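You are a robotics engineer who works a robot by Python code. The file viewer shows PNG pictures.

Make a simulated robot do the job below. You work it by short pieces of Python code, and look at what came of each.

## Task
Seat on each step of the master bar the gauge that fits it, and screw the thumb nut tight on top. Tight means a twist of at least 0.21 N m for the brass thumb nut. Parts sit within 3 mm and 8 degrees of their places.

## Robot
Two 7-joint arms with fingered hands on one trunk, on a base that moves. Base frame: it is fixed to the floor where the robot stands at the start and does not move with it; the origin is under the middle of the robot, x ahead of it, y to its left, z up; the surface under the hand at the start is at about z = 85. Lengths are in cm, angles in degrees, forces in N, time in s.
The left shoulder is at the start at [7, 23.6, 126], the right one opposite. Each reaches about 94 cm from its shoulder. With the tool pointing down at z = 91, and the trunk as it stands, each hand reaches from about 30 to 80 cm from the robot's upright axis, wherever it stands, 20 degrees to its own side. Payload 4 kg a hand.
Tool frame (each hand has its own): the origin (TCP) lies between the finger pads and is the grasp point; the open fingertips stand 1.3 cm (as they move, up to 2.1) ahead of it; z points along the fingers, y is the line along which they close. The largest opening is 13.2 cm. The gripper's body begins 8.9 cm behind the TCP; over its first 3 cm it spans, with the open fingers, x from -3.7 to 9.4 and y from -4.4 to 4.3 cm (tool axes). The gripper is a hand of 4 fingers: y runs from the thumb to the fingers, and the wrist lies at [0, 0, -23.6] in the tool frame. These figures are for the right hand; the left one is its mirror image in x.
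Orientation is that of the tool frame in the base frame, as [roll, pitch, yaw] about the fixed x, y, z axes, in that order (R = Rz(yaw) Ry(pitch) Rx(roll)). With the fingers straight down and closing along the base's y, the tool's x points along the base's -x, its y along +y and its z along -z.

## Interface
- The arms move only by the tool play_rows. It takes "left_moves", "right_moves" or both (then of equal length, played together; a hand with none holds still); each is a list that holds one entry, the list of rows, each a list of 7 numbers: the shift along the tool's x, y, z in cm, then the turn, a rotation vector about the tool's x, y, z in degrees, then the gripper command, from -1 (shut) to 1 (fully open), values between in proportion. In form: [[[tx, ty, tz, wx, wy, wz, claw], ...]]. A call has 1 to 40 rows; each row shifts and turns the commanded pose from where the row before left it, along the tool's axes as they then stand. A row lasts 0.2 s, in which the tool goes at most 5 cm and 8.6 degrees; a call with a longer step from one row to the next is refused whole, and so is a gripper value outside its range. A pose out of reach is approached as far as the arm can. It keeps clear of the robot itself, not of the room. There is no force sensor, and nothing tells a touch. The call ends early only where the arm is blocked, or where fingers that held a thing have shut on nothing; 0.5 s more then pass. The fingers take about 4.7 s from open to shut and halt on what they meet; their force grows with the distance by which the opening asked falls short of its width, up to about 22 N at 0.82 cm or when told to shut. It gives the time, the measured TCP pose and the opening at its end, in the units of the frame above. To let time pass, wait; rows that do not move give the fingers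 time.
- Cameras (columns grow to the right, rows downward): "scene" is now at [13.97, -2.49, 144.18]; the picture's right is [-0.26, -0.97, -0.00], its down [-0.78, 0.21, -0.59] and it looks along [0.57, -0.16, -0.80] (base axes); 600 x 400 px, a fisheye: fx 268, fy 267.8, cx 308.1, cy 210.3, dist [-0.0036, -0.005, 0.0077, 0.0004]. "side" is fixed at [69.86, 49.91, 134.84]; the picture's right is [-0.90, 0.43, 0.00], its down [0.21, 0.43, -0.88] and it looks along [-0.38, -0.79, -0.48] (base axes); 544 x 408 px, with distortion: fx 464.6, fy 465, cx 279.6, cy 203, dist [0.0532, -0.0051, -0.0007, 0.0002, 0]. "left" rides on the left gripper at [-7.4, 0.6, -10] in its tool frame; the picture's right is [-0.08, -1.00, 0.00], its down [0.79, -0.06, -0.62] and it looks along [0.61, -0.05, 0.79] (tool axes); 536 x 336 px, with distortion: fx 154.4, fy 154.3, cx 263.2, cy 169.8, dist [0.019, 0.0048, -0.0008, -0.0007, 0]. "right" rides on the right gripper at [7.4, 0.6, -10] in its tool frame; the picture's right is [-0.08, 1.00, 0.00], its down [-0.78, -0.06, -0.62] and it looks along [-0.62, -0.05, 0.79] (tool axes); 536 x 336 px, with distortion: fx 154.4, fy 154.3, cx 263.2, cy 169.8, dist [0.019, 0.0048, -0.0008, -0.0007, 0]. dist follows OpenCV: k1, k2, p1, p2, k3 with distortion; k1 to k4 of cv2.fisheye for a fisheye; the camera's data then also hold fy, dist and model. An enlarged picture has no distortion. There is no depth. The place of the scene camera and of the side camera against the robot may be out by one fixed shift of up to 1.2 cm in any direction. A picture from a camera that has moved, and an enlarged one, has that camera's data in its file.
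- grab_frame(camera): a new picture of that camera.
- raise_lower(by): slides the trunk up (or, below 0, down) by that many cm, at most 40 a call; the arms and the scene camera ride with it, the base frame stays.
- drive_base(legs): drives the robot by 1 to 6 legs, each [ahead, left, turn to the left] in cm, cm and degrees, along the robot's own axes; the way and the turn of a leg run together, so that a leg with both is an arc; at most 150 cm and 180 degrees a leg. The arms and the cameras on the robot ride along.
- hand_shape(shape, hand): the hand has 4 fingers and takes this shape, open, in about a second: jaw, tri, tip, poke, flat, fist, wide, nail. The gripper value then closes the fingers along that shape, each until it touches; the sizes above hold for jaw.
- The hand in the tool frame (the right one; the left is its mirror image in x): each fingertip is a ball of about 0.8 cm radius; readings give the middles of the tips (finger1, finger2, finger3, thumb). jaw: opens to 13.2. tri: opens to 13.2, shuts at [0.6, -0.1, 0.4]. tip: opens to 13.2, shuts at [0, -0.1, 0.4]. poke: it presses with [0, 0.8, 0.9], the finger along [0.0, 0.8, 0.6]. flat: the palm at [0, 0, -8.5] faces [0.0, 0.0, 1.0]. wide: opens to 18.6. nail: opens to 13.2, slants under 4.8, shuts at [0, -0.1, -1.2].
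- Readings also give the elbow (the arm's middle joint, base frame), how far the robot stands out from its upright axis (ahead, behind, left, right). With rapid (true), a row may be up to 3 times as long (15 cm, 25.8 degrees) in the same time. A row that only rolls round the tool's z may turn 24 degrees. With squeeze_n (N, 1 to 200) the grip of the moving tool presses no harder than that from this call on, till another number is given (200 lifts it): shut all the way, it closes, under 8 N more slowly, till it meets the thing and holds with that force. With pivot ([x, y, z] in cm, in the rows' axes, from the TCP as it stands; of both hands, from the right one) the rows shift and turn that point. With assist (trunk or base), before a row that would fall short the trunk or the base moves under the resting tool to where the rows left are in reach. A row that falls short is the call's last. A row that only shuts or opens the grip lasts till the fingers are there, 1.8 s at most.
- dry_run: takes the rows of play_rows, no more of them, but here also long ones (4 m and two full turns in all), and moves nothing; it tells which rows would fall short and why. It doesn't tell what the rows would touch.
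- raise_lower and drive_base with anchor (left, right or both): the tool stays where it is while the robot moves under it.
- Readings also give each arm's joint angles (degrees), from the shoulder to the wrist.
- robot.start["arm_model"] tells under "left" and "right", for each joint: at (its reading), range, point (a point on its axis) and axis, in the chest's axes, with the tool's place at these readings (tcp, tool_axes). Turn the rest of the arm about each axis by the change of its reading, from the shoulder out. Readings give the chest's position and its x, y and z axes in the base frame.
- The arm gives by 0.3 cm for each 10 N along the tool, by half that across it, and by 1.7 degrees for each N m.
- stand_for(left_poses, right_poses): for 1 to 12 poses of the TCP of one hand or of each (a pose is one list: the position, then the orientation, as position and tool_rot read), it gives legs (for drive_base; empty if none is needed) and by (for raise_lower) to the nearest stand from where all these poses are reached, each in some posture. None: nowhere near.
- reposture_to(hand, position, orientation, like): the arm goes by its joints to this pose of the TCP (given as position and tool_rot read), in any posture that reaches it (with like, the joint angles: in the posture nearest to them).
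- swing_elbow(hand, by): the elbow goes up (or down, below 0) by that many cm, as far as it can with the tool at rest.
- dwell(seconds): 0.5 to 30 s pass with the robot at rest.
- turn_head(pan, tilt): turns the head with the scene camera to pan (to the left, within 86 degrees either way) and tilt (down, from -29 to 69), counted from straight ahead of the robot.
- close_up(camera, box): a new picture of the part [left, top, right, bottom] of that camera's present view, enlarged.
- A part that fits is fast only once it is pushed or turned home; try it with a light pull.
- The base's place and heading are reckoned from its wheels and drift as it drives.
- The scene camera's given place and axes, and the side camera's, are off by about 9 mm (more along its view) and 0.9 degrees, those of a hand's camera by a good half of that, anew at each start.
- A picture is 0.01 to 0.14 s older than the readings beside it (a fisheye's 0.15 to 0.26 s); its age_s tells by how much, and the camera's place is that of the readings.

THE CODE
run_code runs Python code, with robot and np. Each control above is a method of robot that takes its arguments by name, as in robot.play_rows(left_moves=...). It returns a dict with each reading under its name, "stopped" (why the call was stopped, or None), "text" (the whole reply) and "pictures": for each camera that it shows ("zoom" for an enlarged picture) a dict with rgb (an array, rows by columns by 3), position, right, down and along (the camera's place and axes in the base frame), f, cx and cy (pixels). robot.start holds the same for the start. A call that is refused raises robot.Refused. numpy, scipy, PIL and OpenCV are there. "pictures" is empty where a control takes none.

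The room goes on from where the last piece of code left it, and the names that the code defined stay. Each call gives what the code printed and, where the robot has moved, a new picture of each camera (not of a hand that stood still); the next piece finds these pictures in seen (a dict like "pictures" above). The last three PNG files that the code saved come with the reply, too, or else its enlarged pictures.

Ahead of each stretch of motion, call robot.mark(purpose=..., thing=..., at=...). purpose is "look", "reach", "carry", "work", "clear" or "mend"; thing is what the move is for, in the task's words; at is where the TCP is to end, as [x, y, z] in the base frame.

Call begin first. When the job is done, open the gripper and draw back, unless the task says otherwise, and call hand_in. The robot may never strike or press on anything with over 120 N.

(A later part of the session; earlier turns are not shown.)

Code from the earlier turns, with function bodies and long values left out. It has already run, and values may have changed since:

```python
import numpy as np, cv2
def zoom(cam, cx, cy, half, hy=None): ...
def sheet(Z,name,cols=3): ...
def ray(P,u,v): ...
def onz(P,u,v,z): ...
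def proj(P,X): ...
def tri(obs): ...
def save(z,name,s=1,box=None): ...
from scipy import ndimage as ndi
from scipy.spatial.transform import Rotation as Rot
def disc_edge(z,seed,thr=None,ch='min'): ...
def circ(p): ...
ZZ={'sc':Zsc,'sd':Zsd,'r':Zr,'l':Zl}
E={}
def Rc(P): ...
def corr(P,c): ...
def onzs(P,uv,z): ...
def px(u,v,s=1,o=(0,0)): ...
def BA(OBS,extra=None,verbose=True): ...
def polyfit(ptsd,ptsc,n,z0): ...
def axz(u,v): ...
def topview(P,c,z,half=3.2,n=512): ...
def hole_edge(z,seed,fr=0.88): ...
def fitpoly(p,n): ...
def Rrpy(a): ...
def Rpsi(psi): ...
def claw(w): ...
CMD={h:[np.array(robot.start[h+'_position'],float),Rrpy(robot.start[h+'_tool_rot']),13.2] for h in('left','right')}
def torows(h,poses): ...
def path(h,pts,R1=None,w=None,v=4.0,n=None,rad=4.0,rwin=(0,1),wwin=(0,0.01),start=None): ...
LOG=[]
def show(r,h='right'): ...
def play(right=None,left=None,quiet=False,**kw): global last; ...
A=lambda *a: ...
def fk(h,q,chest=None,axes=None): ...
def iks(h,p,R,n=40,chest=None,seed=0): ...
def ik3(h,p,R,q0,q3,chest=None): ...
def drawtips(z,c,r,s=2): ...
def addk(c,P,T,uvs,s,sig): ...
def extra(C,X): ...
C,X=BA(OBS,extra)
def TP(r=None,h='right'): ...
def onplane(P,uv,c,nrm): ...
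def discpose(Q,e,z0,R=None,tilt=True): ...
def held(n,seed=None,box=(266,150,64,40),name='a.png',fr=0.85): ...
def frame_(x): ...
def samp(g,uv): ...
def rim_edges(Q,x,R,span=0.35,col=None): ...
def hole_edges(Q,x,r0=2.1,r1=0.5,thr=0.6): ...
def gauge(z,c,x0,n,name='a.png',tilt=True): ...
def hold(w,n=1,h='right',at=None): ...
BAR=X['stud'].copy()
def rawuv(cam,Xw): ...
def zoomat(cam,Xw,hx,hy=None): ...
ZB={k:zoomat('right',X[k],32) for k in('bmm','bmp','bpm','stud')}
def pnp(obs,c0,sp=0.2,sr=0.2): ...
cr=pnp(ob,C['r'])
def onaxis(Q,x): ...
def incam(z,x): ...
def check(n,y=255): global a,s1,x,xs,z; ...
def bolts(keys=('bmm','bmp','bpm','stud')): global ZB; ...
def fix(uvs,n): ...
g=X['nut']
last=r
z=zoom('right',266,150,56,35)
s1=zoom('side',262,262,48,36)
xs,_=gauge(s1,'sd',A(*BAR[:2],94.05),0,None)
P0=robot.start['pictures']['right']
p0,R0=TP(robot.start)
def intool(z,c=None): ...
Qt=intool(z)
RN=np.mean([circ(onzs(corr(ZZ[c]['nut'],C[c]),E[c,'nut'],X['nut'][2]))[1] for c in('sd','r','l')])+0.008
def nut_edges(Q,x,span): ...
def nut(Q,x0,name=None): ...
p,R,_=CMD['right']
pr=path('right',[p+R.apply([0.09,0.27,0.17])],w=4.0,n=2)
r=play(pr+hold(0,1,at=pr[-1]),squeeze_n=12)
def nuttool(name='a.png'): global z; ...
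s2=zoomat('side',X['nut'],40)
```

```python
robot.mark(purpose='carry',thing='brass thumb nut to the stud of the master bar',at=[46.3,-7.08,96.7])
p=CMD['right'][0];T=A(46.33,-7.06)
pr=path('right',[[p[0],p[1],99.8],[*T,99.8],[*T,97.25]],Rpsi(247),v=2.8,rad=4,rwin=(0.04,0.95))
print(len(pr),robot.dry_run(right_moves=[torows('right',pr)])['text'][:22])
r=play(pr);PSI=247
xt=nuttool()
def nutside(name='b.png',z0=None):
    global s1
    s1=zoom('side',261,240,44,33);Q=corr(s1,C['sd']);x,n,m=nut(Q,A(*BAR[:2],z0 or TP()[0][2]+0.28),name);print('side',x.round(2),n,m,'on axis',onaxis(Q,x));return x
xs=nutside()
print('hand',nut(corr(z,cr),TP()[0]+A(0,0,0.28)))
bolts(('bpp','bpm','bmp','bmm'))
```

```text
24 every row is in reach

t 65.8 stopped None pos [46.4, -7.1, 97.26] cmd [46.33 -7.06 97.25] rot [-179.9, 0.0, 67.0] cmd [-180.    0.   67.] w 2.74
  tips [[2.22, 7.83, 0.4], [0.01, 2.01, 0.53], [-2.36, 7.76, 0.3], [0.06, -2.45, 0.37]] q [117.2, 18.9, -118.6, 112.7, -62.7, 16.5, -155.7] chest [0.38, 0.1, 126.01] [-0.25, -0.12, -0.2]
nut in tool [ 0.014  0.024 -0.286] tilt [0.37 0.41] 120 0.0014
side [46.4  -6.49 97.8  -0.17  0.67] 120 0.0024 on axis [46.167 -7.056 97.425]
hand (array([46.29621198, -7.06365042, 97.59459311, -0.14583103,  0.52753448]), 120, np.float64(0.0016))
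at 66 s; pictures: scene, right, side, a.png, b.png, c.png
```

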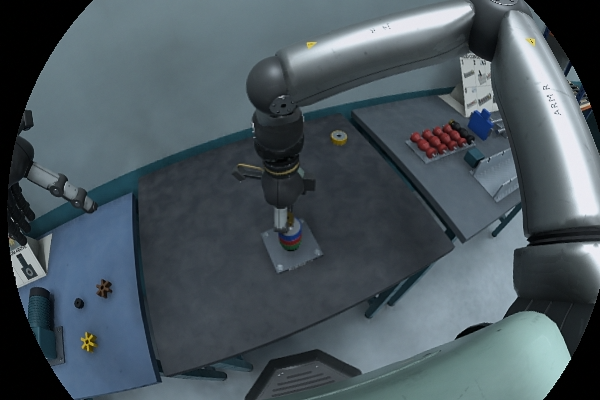

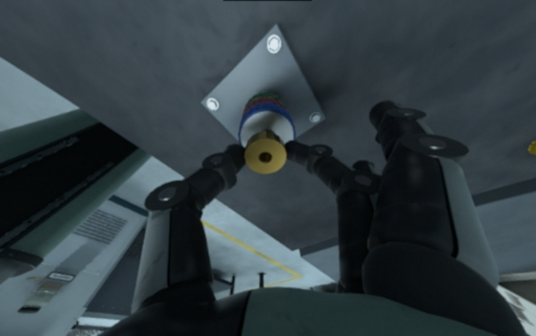

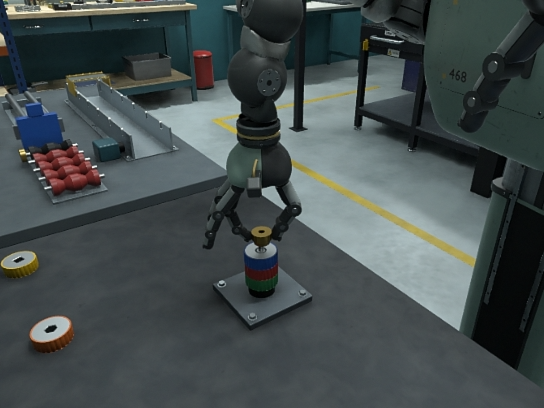

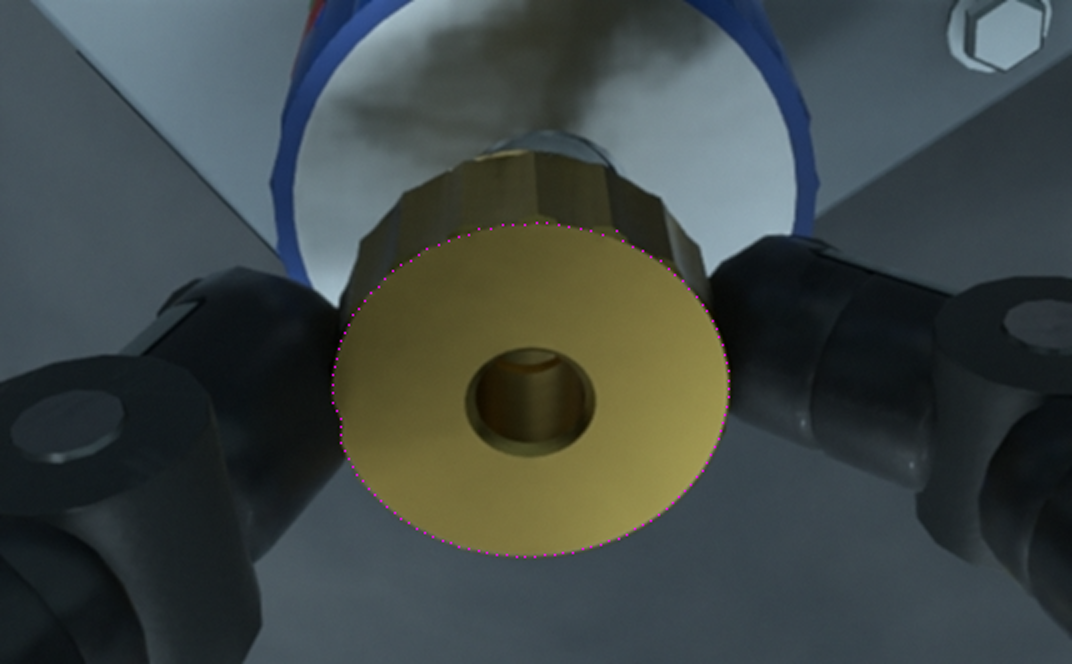

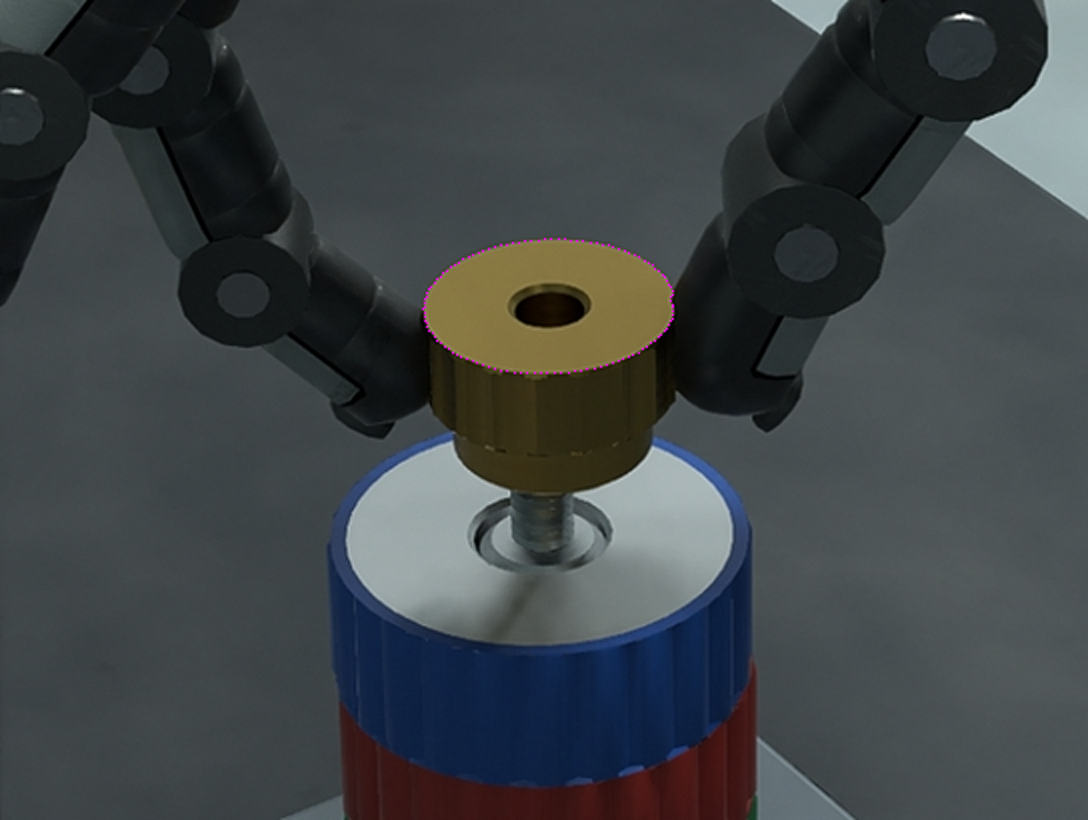

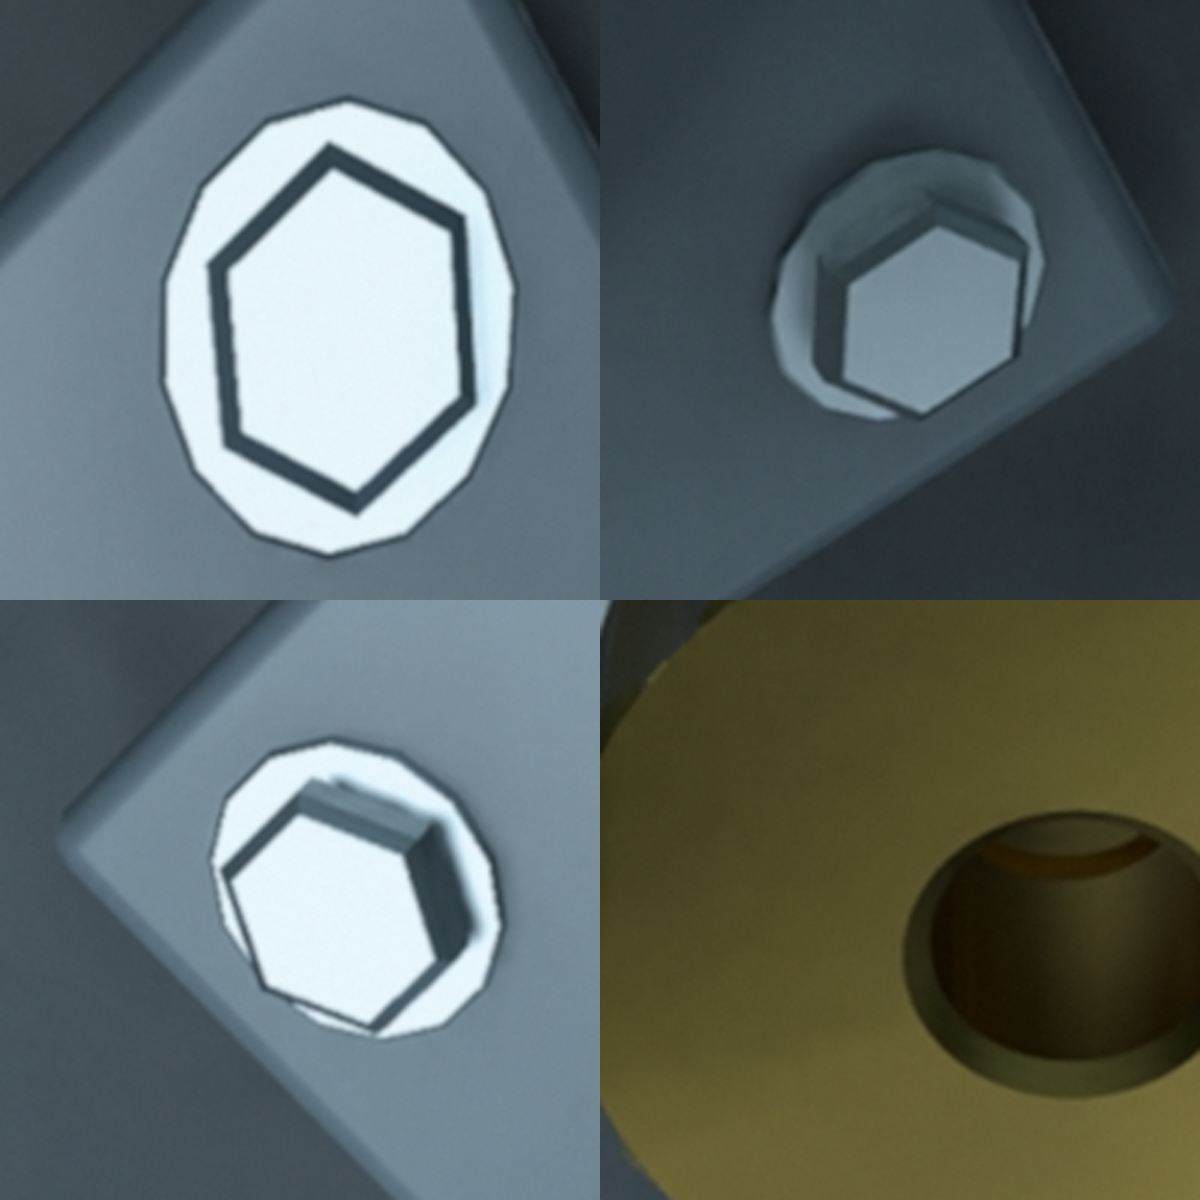

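```python
zb=zoomat('right',A(*BAR[:2],94.04),56);xb,_=gauge(zb,cr,A(*BAR[:2],94.04),0,None)
BLUE=A(46.33,-7.124,94.04)
c=pnp([(ZB[k],X[k],px(uv[0]%600,uv[1]%600,3,(168,66))) for k,uv in {'bpp':(344,332),'bpm':(931,320),'bmp':(334,920)}.items()]+[(zb,BLUE,proj(corr(zb,cr),xb[:3]))],cr)
xb,_=gauge(zb,c,A(*BAR[:2],94.04),0,None)
x=nut(corr(z,c),TP()[0]+A(0,0,0.28))[0];print(x.round(3),(x[:3]-BAR).round(2))
print(tri([(Q,*proj(Q,xx[:3])) for Q,xx in((corr(z,c),x),(corr(s1,C['sd']),xs))]))
sl=zoomat('left',A(*BAR[:2],95.5),40);save(sl,'a.png',2)
xl=nut(corr(sl,C['l']),x[:3]);print(xl);gauge(sl,'l',BLUE,0,None)
sc1=zoomat('scene',BAR,20);save(sc1,'b.png',3,[150,150,450,450])
```

```text
disc [46.37 -7.35 94.03  0.13 -0.11] 69 0.0016 in tool [-0.25  0.07  3.23]
hole (array([46.26647653, -7.27968323]), np.float64(1.618634707823686), np.float64(0.43994358816486484))
pnp [-0.12 -0.1  -0.07  0.23 -0.11 -0.05] [-0.8 -0.7 -0.5  0.4  0.7 -0.5  0.5  0.7]
disc [46.32 -7.13 93.99  0.38 -0.11] 69 0.0016 in tool [-0.06 -0.06  3.27]
hole (array([46.21716385, -7.05847299]), np.float64(1.6186154238850643), np.float64(0.4399037418768144))
[46.247 -6.859 97.562  0.118  0.526] [-0.05  0.25  2.36]
(array([46.24567089, -6.86429052, 97.55332315]), [np.float64(0.001527623857512467), np.float64(0.0015276238575142509)])
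(array([46.35132637, -6.62622235, 97.62747905, -0.24504446,  0.78117099]), 120, np.float64(0.0014))
disc [46.44 -7.14 93.86 -0.11  0.06] 79 0.0016 in tool [-0.02  0.06  3.4 ]
hole (array([46.5190655 , -7.36913654]), np.float64(1.4039522227877625), np.float64(0.44028788370720967))
at 66 s; pictures: a.png, b.png
```

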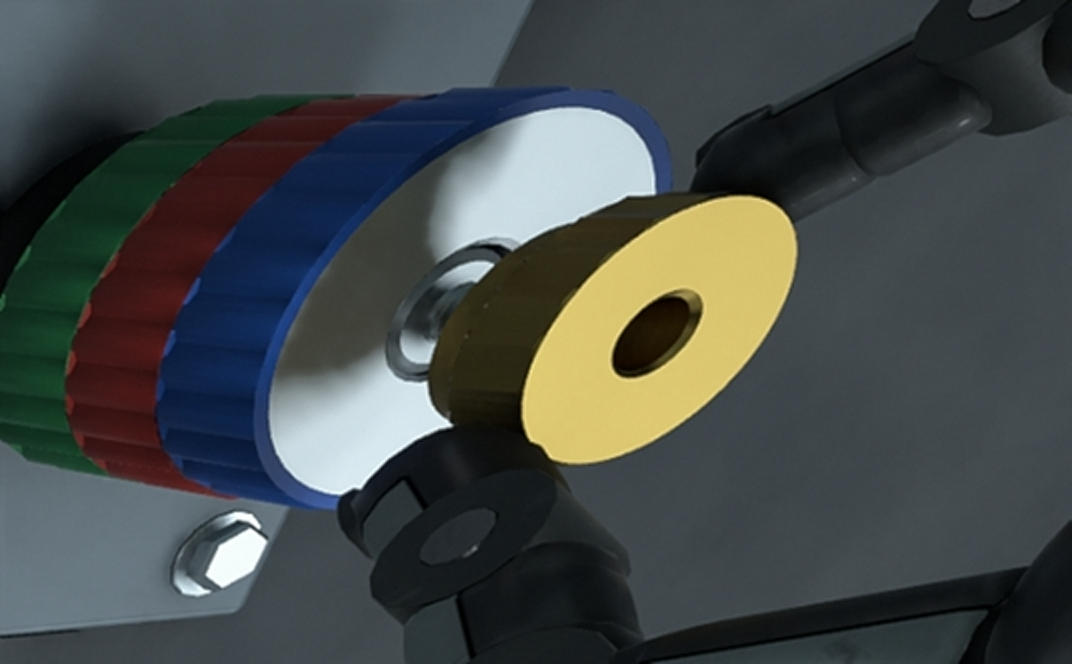

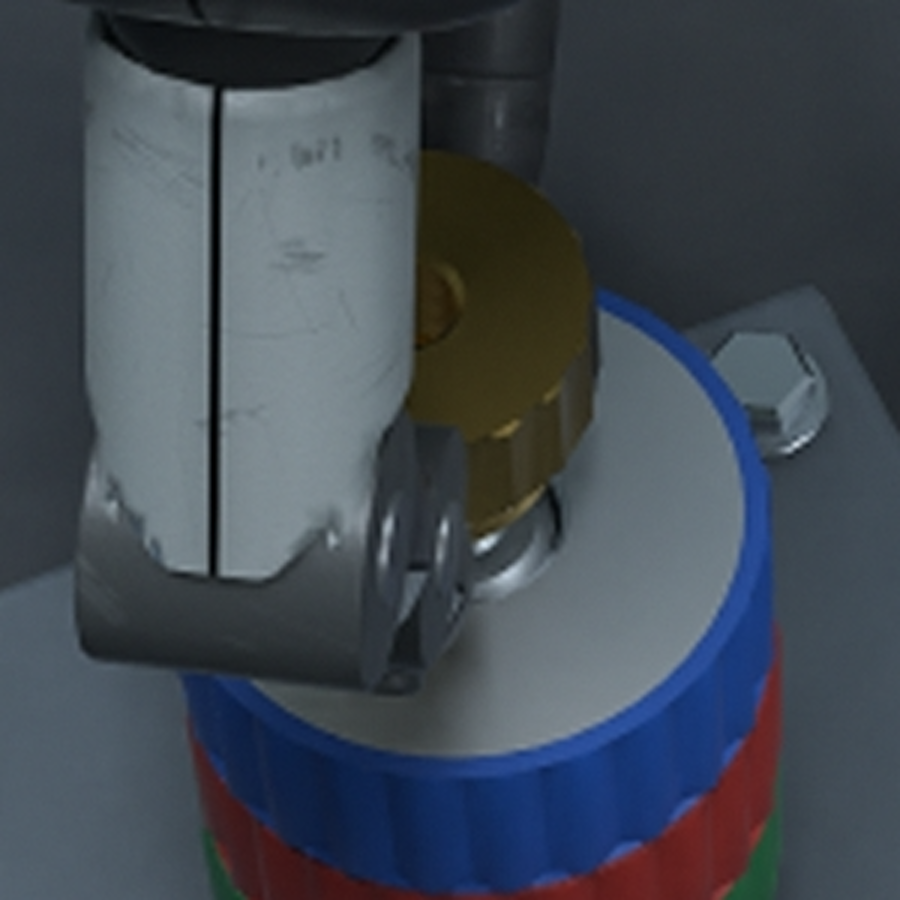

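```python
p=CMD['right'][0]
r=play(path('right',[p+A(0.07,-0.25,-0.2),p+A(0.07,-0.25,-0.7)],n=6,rad=0.1))
xt=nuttool();xs=nutside()
def nutworld():
    zb=zoomat('right',BLUE,56);xb,_=gauge(zb,cr,BLUE,0,None)
    x=nut(corr(z,cr),TP()[0]+A(0,0,0.28))[0];print('nut rel blue',(x[:3]-xb[:3]+BLUE).round(3),(x[3:]-xb[3:]).round(2))
nutworld()
```

```text
t 67.3 stopped None pos [46.47, -7.31, 96.6] cmd [46.4  -7.31 96.55] rot [-179.9, 0.0, 67.0] cmd [-180.    0.   67.] w 2.74
  tips [[2.22, 7.83, 0.4], [0.01, 2.01, 0.53], [-2.36, 7.76, 0.3], [0.06, -2.45, 0.37]] q [116.5, 19.1, -119.2, 112.6, -62.3, 15.6, -156.2] chest [0.39, 0.1, 126.01] [-0.25, -0.12, -0.2]
nut in tool [ 0.015  0.024 -0.29 ] tilt [0.41 0.24] 119 0.0016
side [46.48 -6.81 97.09 -0.12  0.67] 120 0.0021 on axis [46.349 -7.131 96.875]
disc [46.49 -7.37 94.03 -0.05 -0.04] 64 0.0013 in tool [-0.05  0.04  2.57]
hole (array([46.41616854, -7.27916501]), np.float64(1.7075056074956174), np.float64(0.4030959836656378))
nut rel blue [46.354 -7.112 96.924] [-0.05  0.55]
at 67 s; pictures: scene, right, side, a.png, b.png
```

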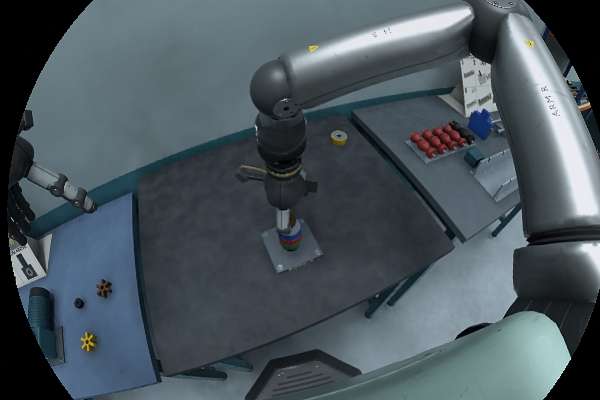

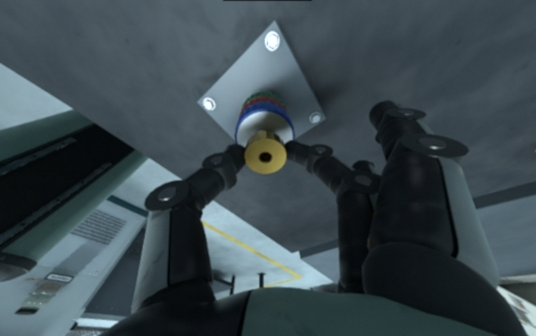

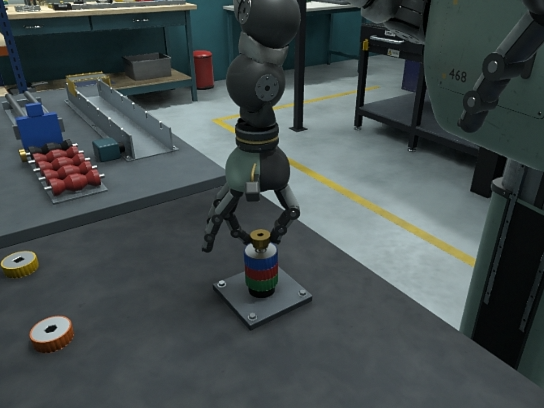

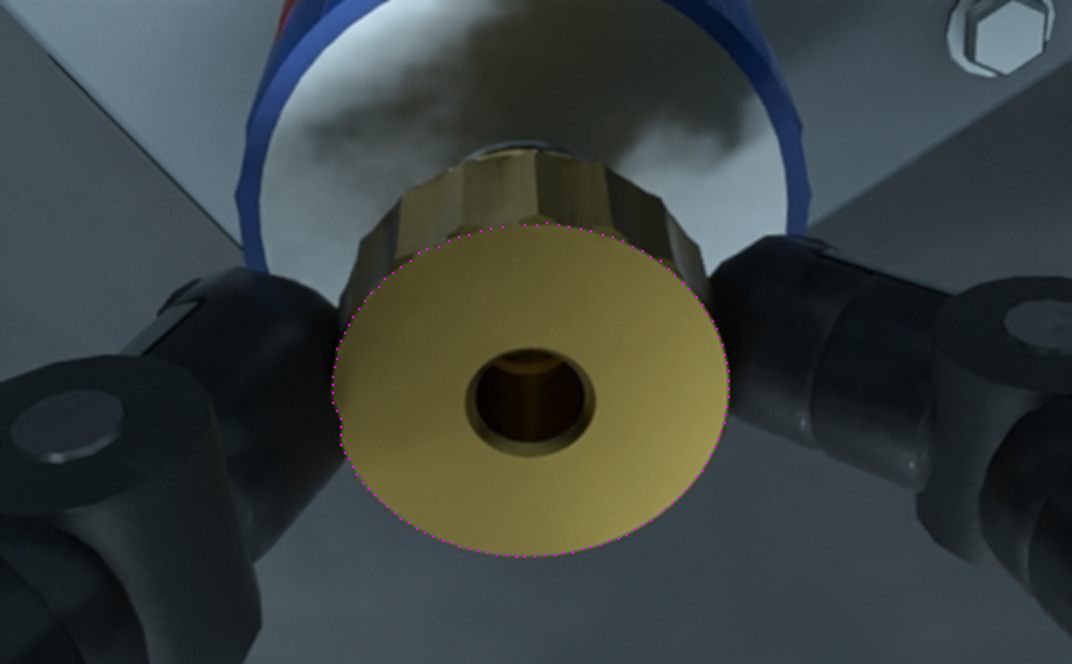

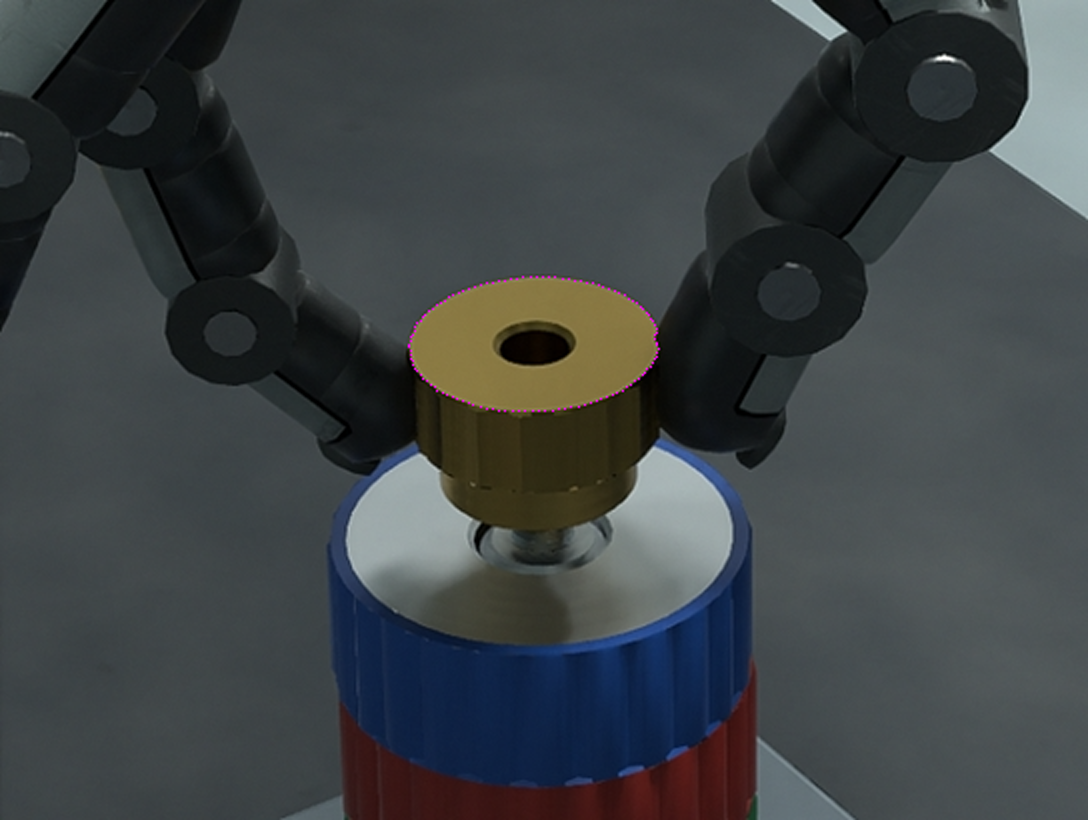

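```python
p=CMD['right'][0]
r=play(path('right',[p+A(-0.03,0,-0.45)],n=4))
xt=nuttool();xs=nutside();nutworld()
```

```text
t 68.3 stopped None pos [46.45, -7.35, 96.21] cmd [46.37 -7.31 96.1 ] rot [180.0, 0.0, 67.0] cmd [-180.    0.   67.] w 2.74
  tips [[2.22, 7.83, 0.4], [0.01, 2.01, 0.53], [-2.36, 7.76, 0.3], [0.06, -2.45, 0.37]] q [116.1, 19.1, -119.3, 112.6, -62.1, 15.1, -156.1] chest [0.38, 0.12, 126.02] [-0.25, -0.12, -0.2]
nut in tool [ 0.024  0.018 -0.303] tilt [ 0.05 -0.09] 120 0.0015
side [46.43 -6.78 96.75 -0.06  0.03] 120 0.0022 on axis [46.297 -7.11  96.524]
disc [46.47 -7.47 94.01 -0.24 -0.07] 61 0.0011 in tool [-0.1   0.07  2.2 ]
hole (array([46.32405624, -7.52602277]), np.float64(1.736908358684744), np.float64(0.3671569608678163))
nut rel blue [46.313 -7.058 96.588] [ 0.21 -0.01]
at 68 s; pictures: scene, right, side, a.png, b.png
```

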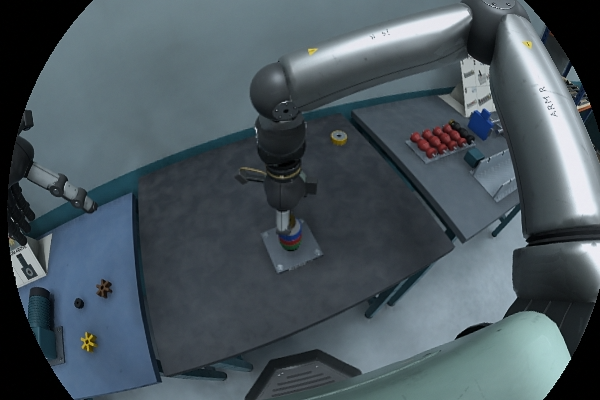

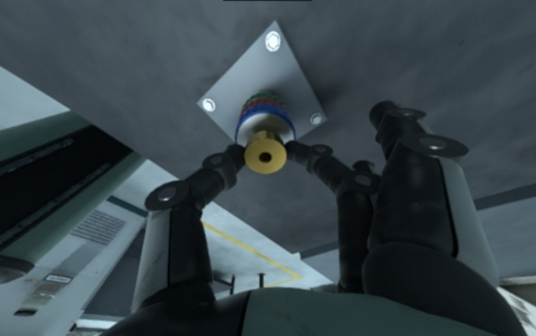

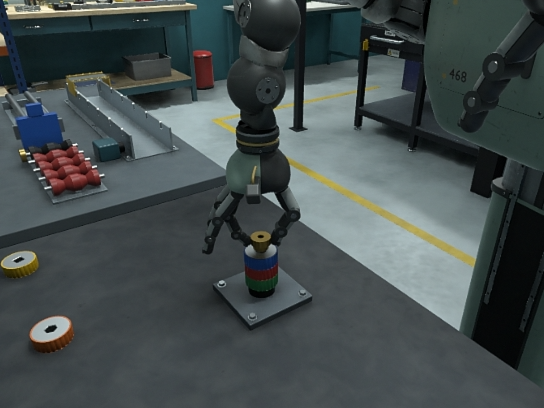

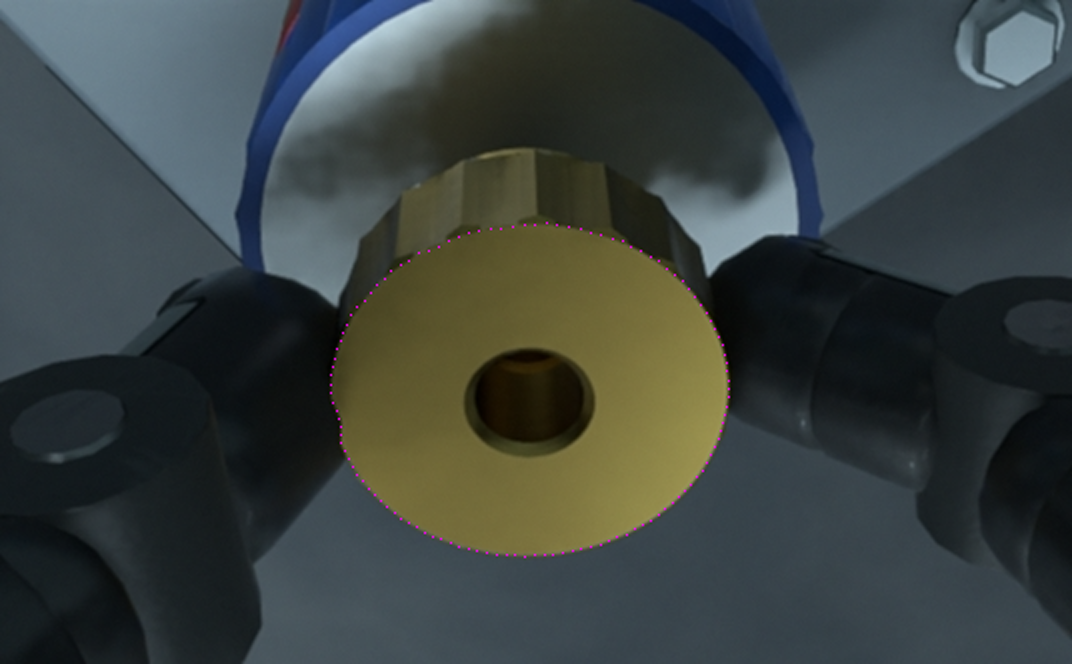

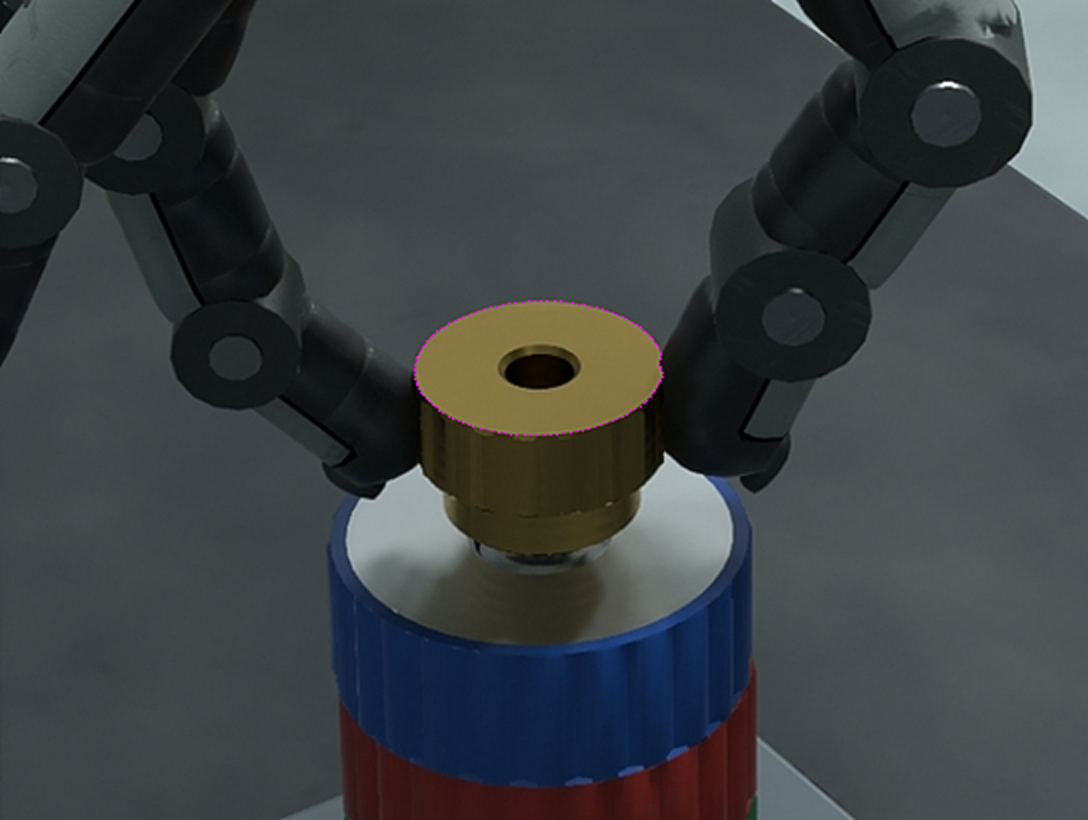

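```python
PIV=A(0.06,-0.14,0)
def roll(deg,dz=0,w=None,step=23.0,pre=0,post=None,**kw):
    global PSI,last
    p,R,w0=CMD['right'];w=w0 if w is None else w
    n=int(np.ceil(abs(deg)/step))
    wt=np.ones(n)
    if n>4: wt=np.r_[0.5,np.ones(n-1),0.5]
    wt/=wt.sum()
    rows=[[0,0,0,0,0,0,claw(w)]]*pre+[[0,0,float(dz*k),0,0,float(deg*k),claw(w)] for k in wt]
    if post is not None: rows+=[[0,0,0,0,0,0,claw(post)]];w=post
    r=robot.play_rows(right_moves=[rows],pivot=[float(a) for a in PIV],**kw)
    R1=R*Rot.from_rotvec([0,0,np.radians(deg)])
    CMD['right']=[p+R.apply(PIV+A(0,0,dz))-R1.apply(PIV),R1,w];PSI-=deg;last=r;LOG.append(r);show(r)
    if r['stopped']: print(r['text'])
    return r
robot.mark(purpose='work',thing='screw the brass thumb nut down',at=[46.3,-7.2,95.7])
try:
    r=roll(316,0.12)
except robot.Refused as ex:
    print(ex); r=roll(316,0)
xt=nuttool();xs=nutside();nutworld()
```

```text
t 71.9 stopped None pos [46.46, -7.16, 96.16] cmd [46.42 -7.21 95.98] rot [-179.8, 0.0, 110.8] cmd [180.   0. 111.] w 2.73
  tips [[2.22, 7.83, 0.4], [0.01, 2.01, 0.53], [-2.36, 7.76, 0.3], [0.06, -2.45, 0.37]] q [108.3, 21.7, -109.9, 111.0, -71.9, 11.3, 157.3] chest [0.46, 0.15, 126.06] [-0.25, -0.12, -0.2]
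nut in tool [ 0.015  0.022 -0.339] tilt [-0.04  0.07] 120 0.0016
side [46.45 -6.73 96.67  0.    0.12] 120 0.0025 on axis [46.297 -7.11  96.414]
disc [46.46 -7.33 94.06 -0.07 -0.32] 59 0.0012 in tool [-0.16 -0.05  2.1 ]
hole (array([46.58403161, -7.58029986]), np.float64(1.7190299313273676), np.float64(0.24201509153426773))
nut rel blue [46.28  -7.063 96.478] [0.08 0.31]
at 72 s; pictures: scene, right, side, a.png, b.png
```

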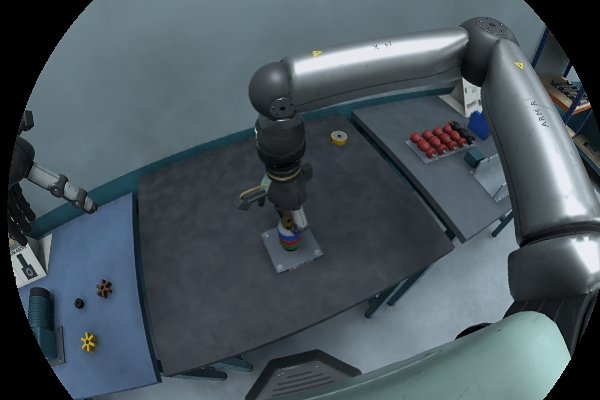

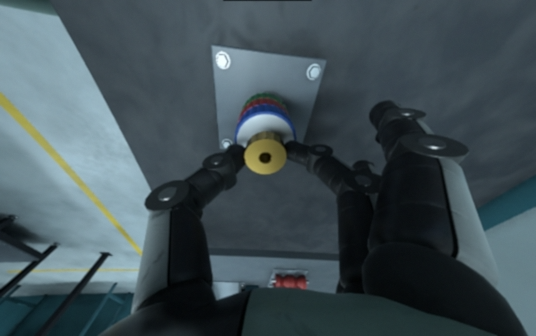

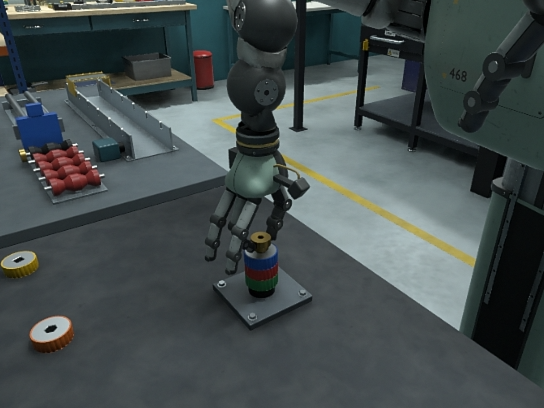

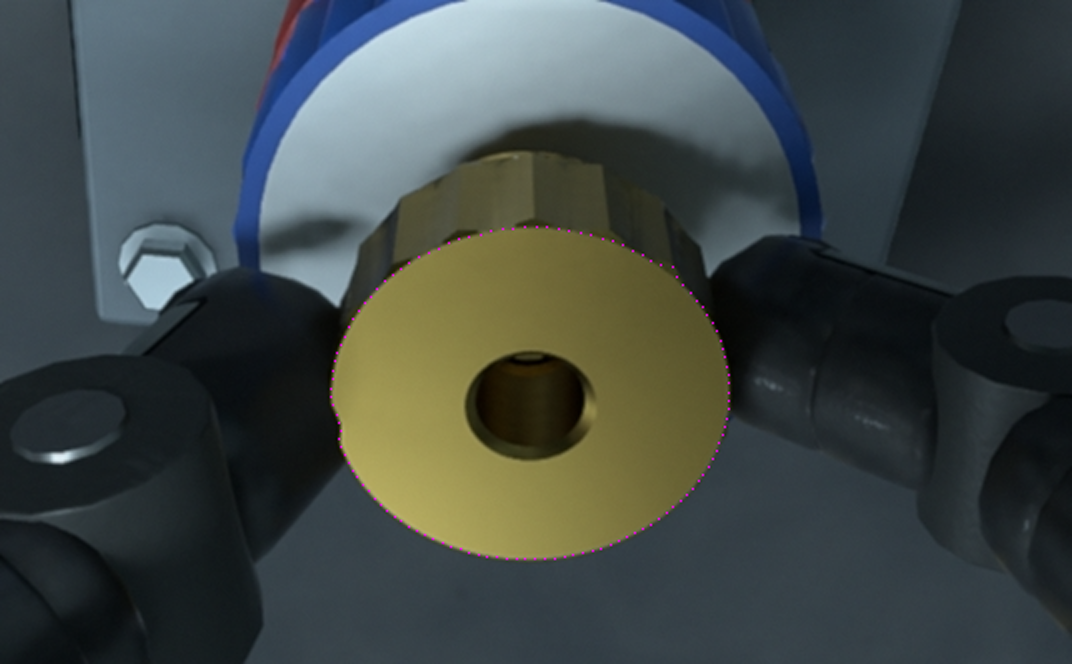

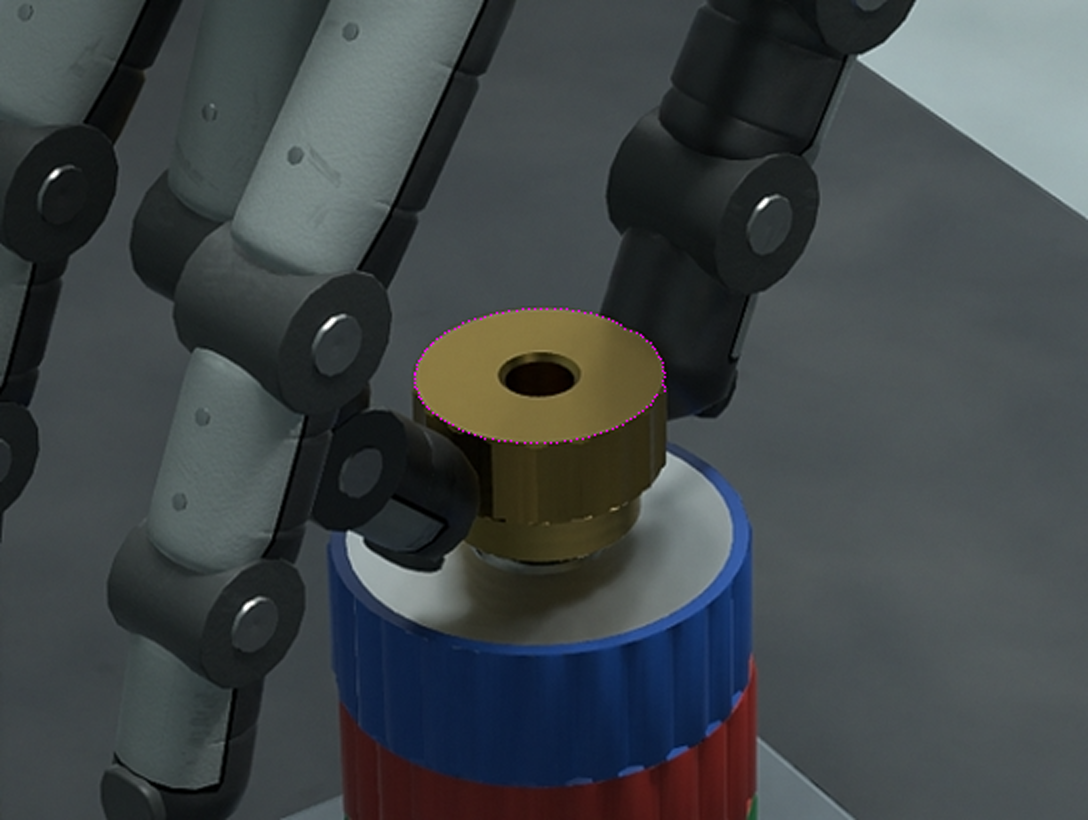

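```python
r=roll(-316,-0.14,w=4.3,pre=1)
xt=nuttool();xs=nutside()
```

```text
t 76.5 stopped None pos [46.51, -7.32, 96.09] cmd [46.37 -7.31 96.12] rot [-180.0, 0.2, 67.1] cmd [-180.    0.   67.] w 4.41
  tips [[2.33, 10.18, -1.17], [0.0, 2.95, 0.53], [-2.26, 10.06, -1.02], [0.05, -3.01, 0.35]] q [124.9, 13.3, -131.2, 113.8, -48.4, 19.3, -152.0] chest [0.27, 0.11, 125.95] [-0.25, -0.12, -0.2]
nut in tool [ 0.065 -0.025 -0.254] tilt [ 0.03 -0.02] 116 0.0018
side [46.44 -6.77 96.65 -0.01  0.06] 120 0.0019 on axis [46.296 -7.11  96.415]
at 76 s; pictures: scene, right, side, a.png, b.png
```

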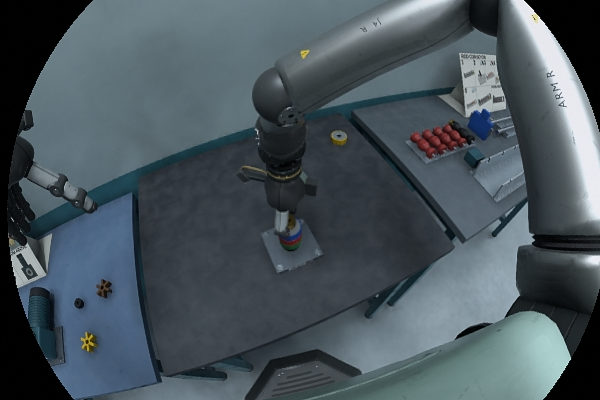

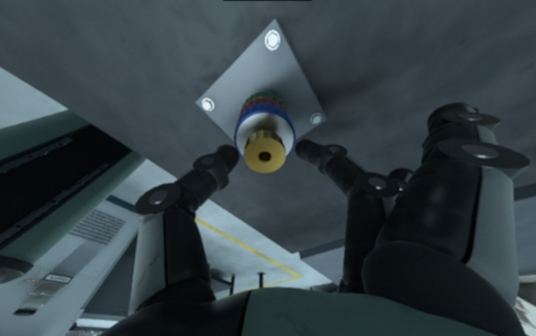

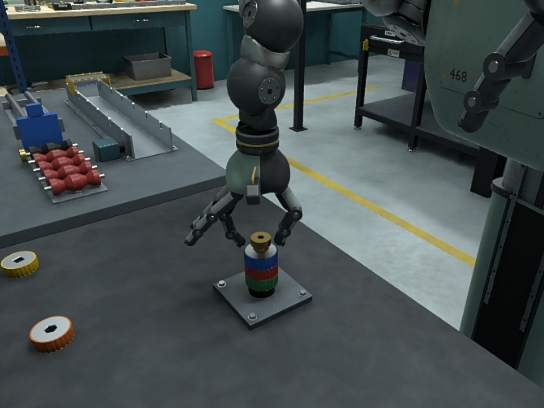

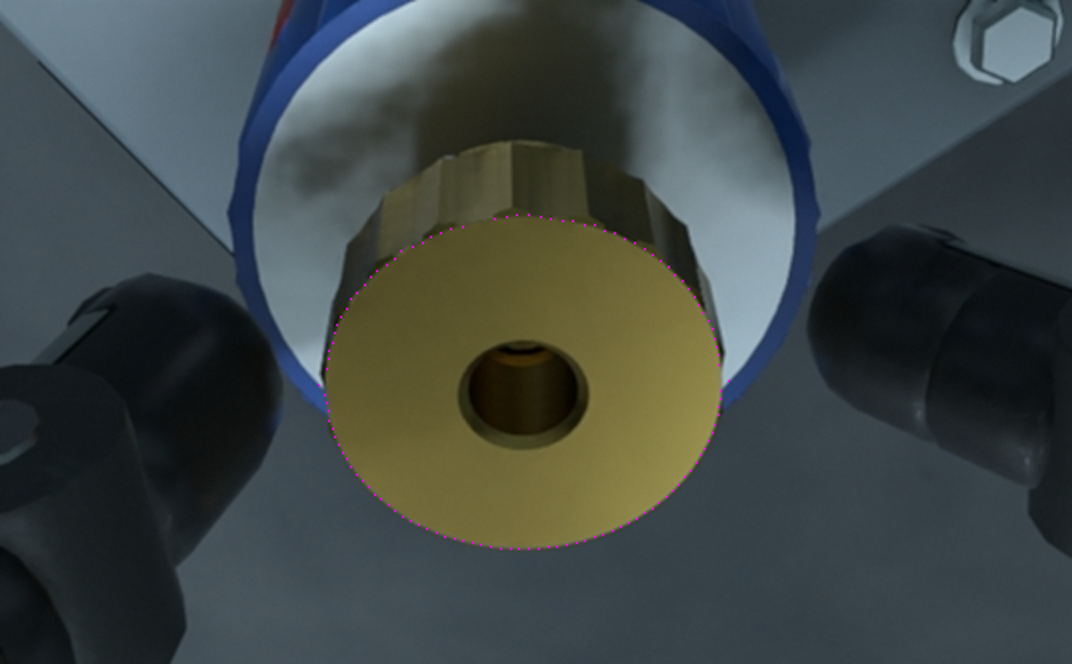

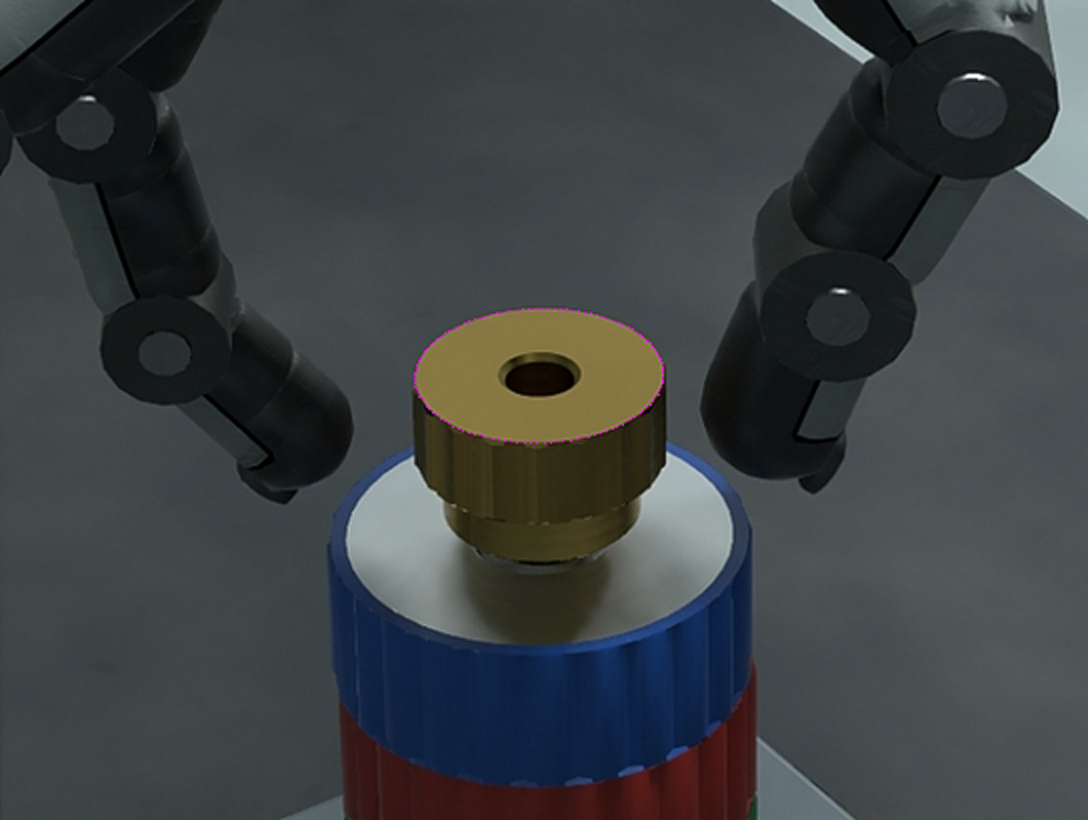

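```python
def height(name='b.png'):
    x=nutside(name);return onaxis(corr(s1,C['sd']),x)[2]
r=roll(316,0.11,w=0,pre=1,squeeze_n=12);h2=height();nuttool()
if not r['stopped'] and abs(h2-96.305)<0.03:
    r=roll(-316,0,w=4.3,pre=1);xt=nuttool()
    if not r['stopped'] and np.linalg.norm(xt[:2])<0.2:
        r=roll(316,0.11,w=0,pre=1);h3=height();nuttool()
```

```text
t 81.1 stopped None pos [46.41, -7.35, 95.92] cmd [46.42 -7.21 96.01] rot [-179.9, 0.3, 110.8] cmd [180.   0. 111.] w 2.75
  tips [[2.31, 7.77, 0.39], [0.04, 1.98, 0.44], [-2.34, 7.74, 0.35], [-0.01, -2.35, 0.34]] q [108.8, 21.4, -110.4, 111.3, -71.6, 11.3, 157.8] chest [0.37, 0.08, 125.91] [-0.25, -0.12, -0.2]
side [46.46 -6.7  96.59  0.    0.08] 120 0.0032 on axis [46.296 -7.109 96.304]
nut in tool [ 0.066  0.035 -0.3  ] tilt [ 0.14 -0.24] 120 0.0015
t 85.8 stopped None pos [46.36, -7.16, 96.08] cmd [46.37 -7.31 96.01] rot [-180.0, 0.3, 67.4] cmd [-180.    0.   67.] w 4.31
  tips [[2.31, 9.9, -0.88], [0.0, 2.83, 0.54], [-2.24, 10.33, -1.24], [0.03, -3.26, 0.42]] q [124.4, 13.3, -130.8, 113.8, -48.8, 18.9, -152.1] chest [0.38, 0.17, 125.9] [-0.25, -0.12, -0.2]
nut in tool [ 0.016  0.067 -0.278] tilt [ 0.11 -0.06] 116 0.0019
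t 90.3 stopped None pos [46.43, -7.17, 95.86] cmd [46.42 -7.21 95.9 ] rot [179.9, 0.3, 111.0] cmd [180.   0. 111.] w 2.71
  tips [[2.27, 7.91, 0.32], [-0.03, 1.99, 0.55], [-2.27, 8.51, 0.07], [-0.05, -2.34, 0.19]] q [107.6, 21.8, -109.4, 111.1, -72.5, 10.4, 157.1] chest [0.34, 0.14, 125.94] [-0.26, -0.12, -0.2]
side [46.47 -6.7  96.48  0.04  0.02] 120 0.0026 on axis [46.296 -7.11  96.195]
nut in tool [ 0.056  0.056 -0.334] tilt [ 0.21 -0.23] 120 0.0017
at 90 s; pictures: scene, right, side, b.png, a.png
```

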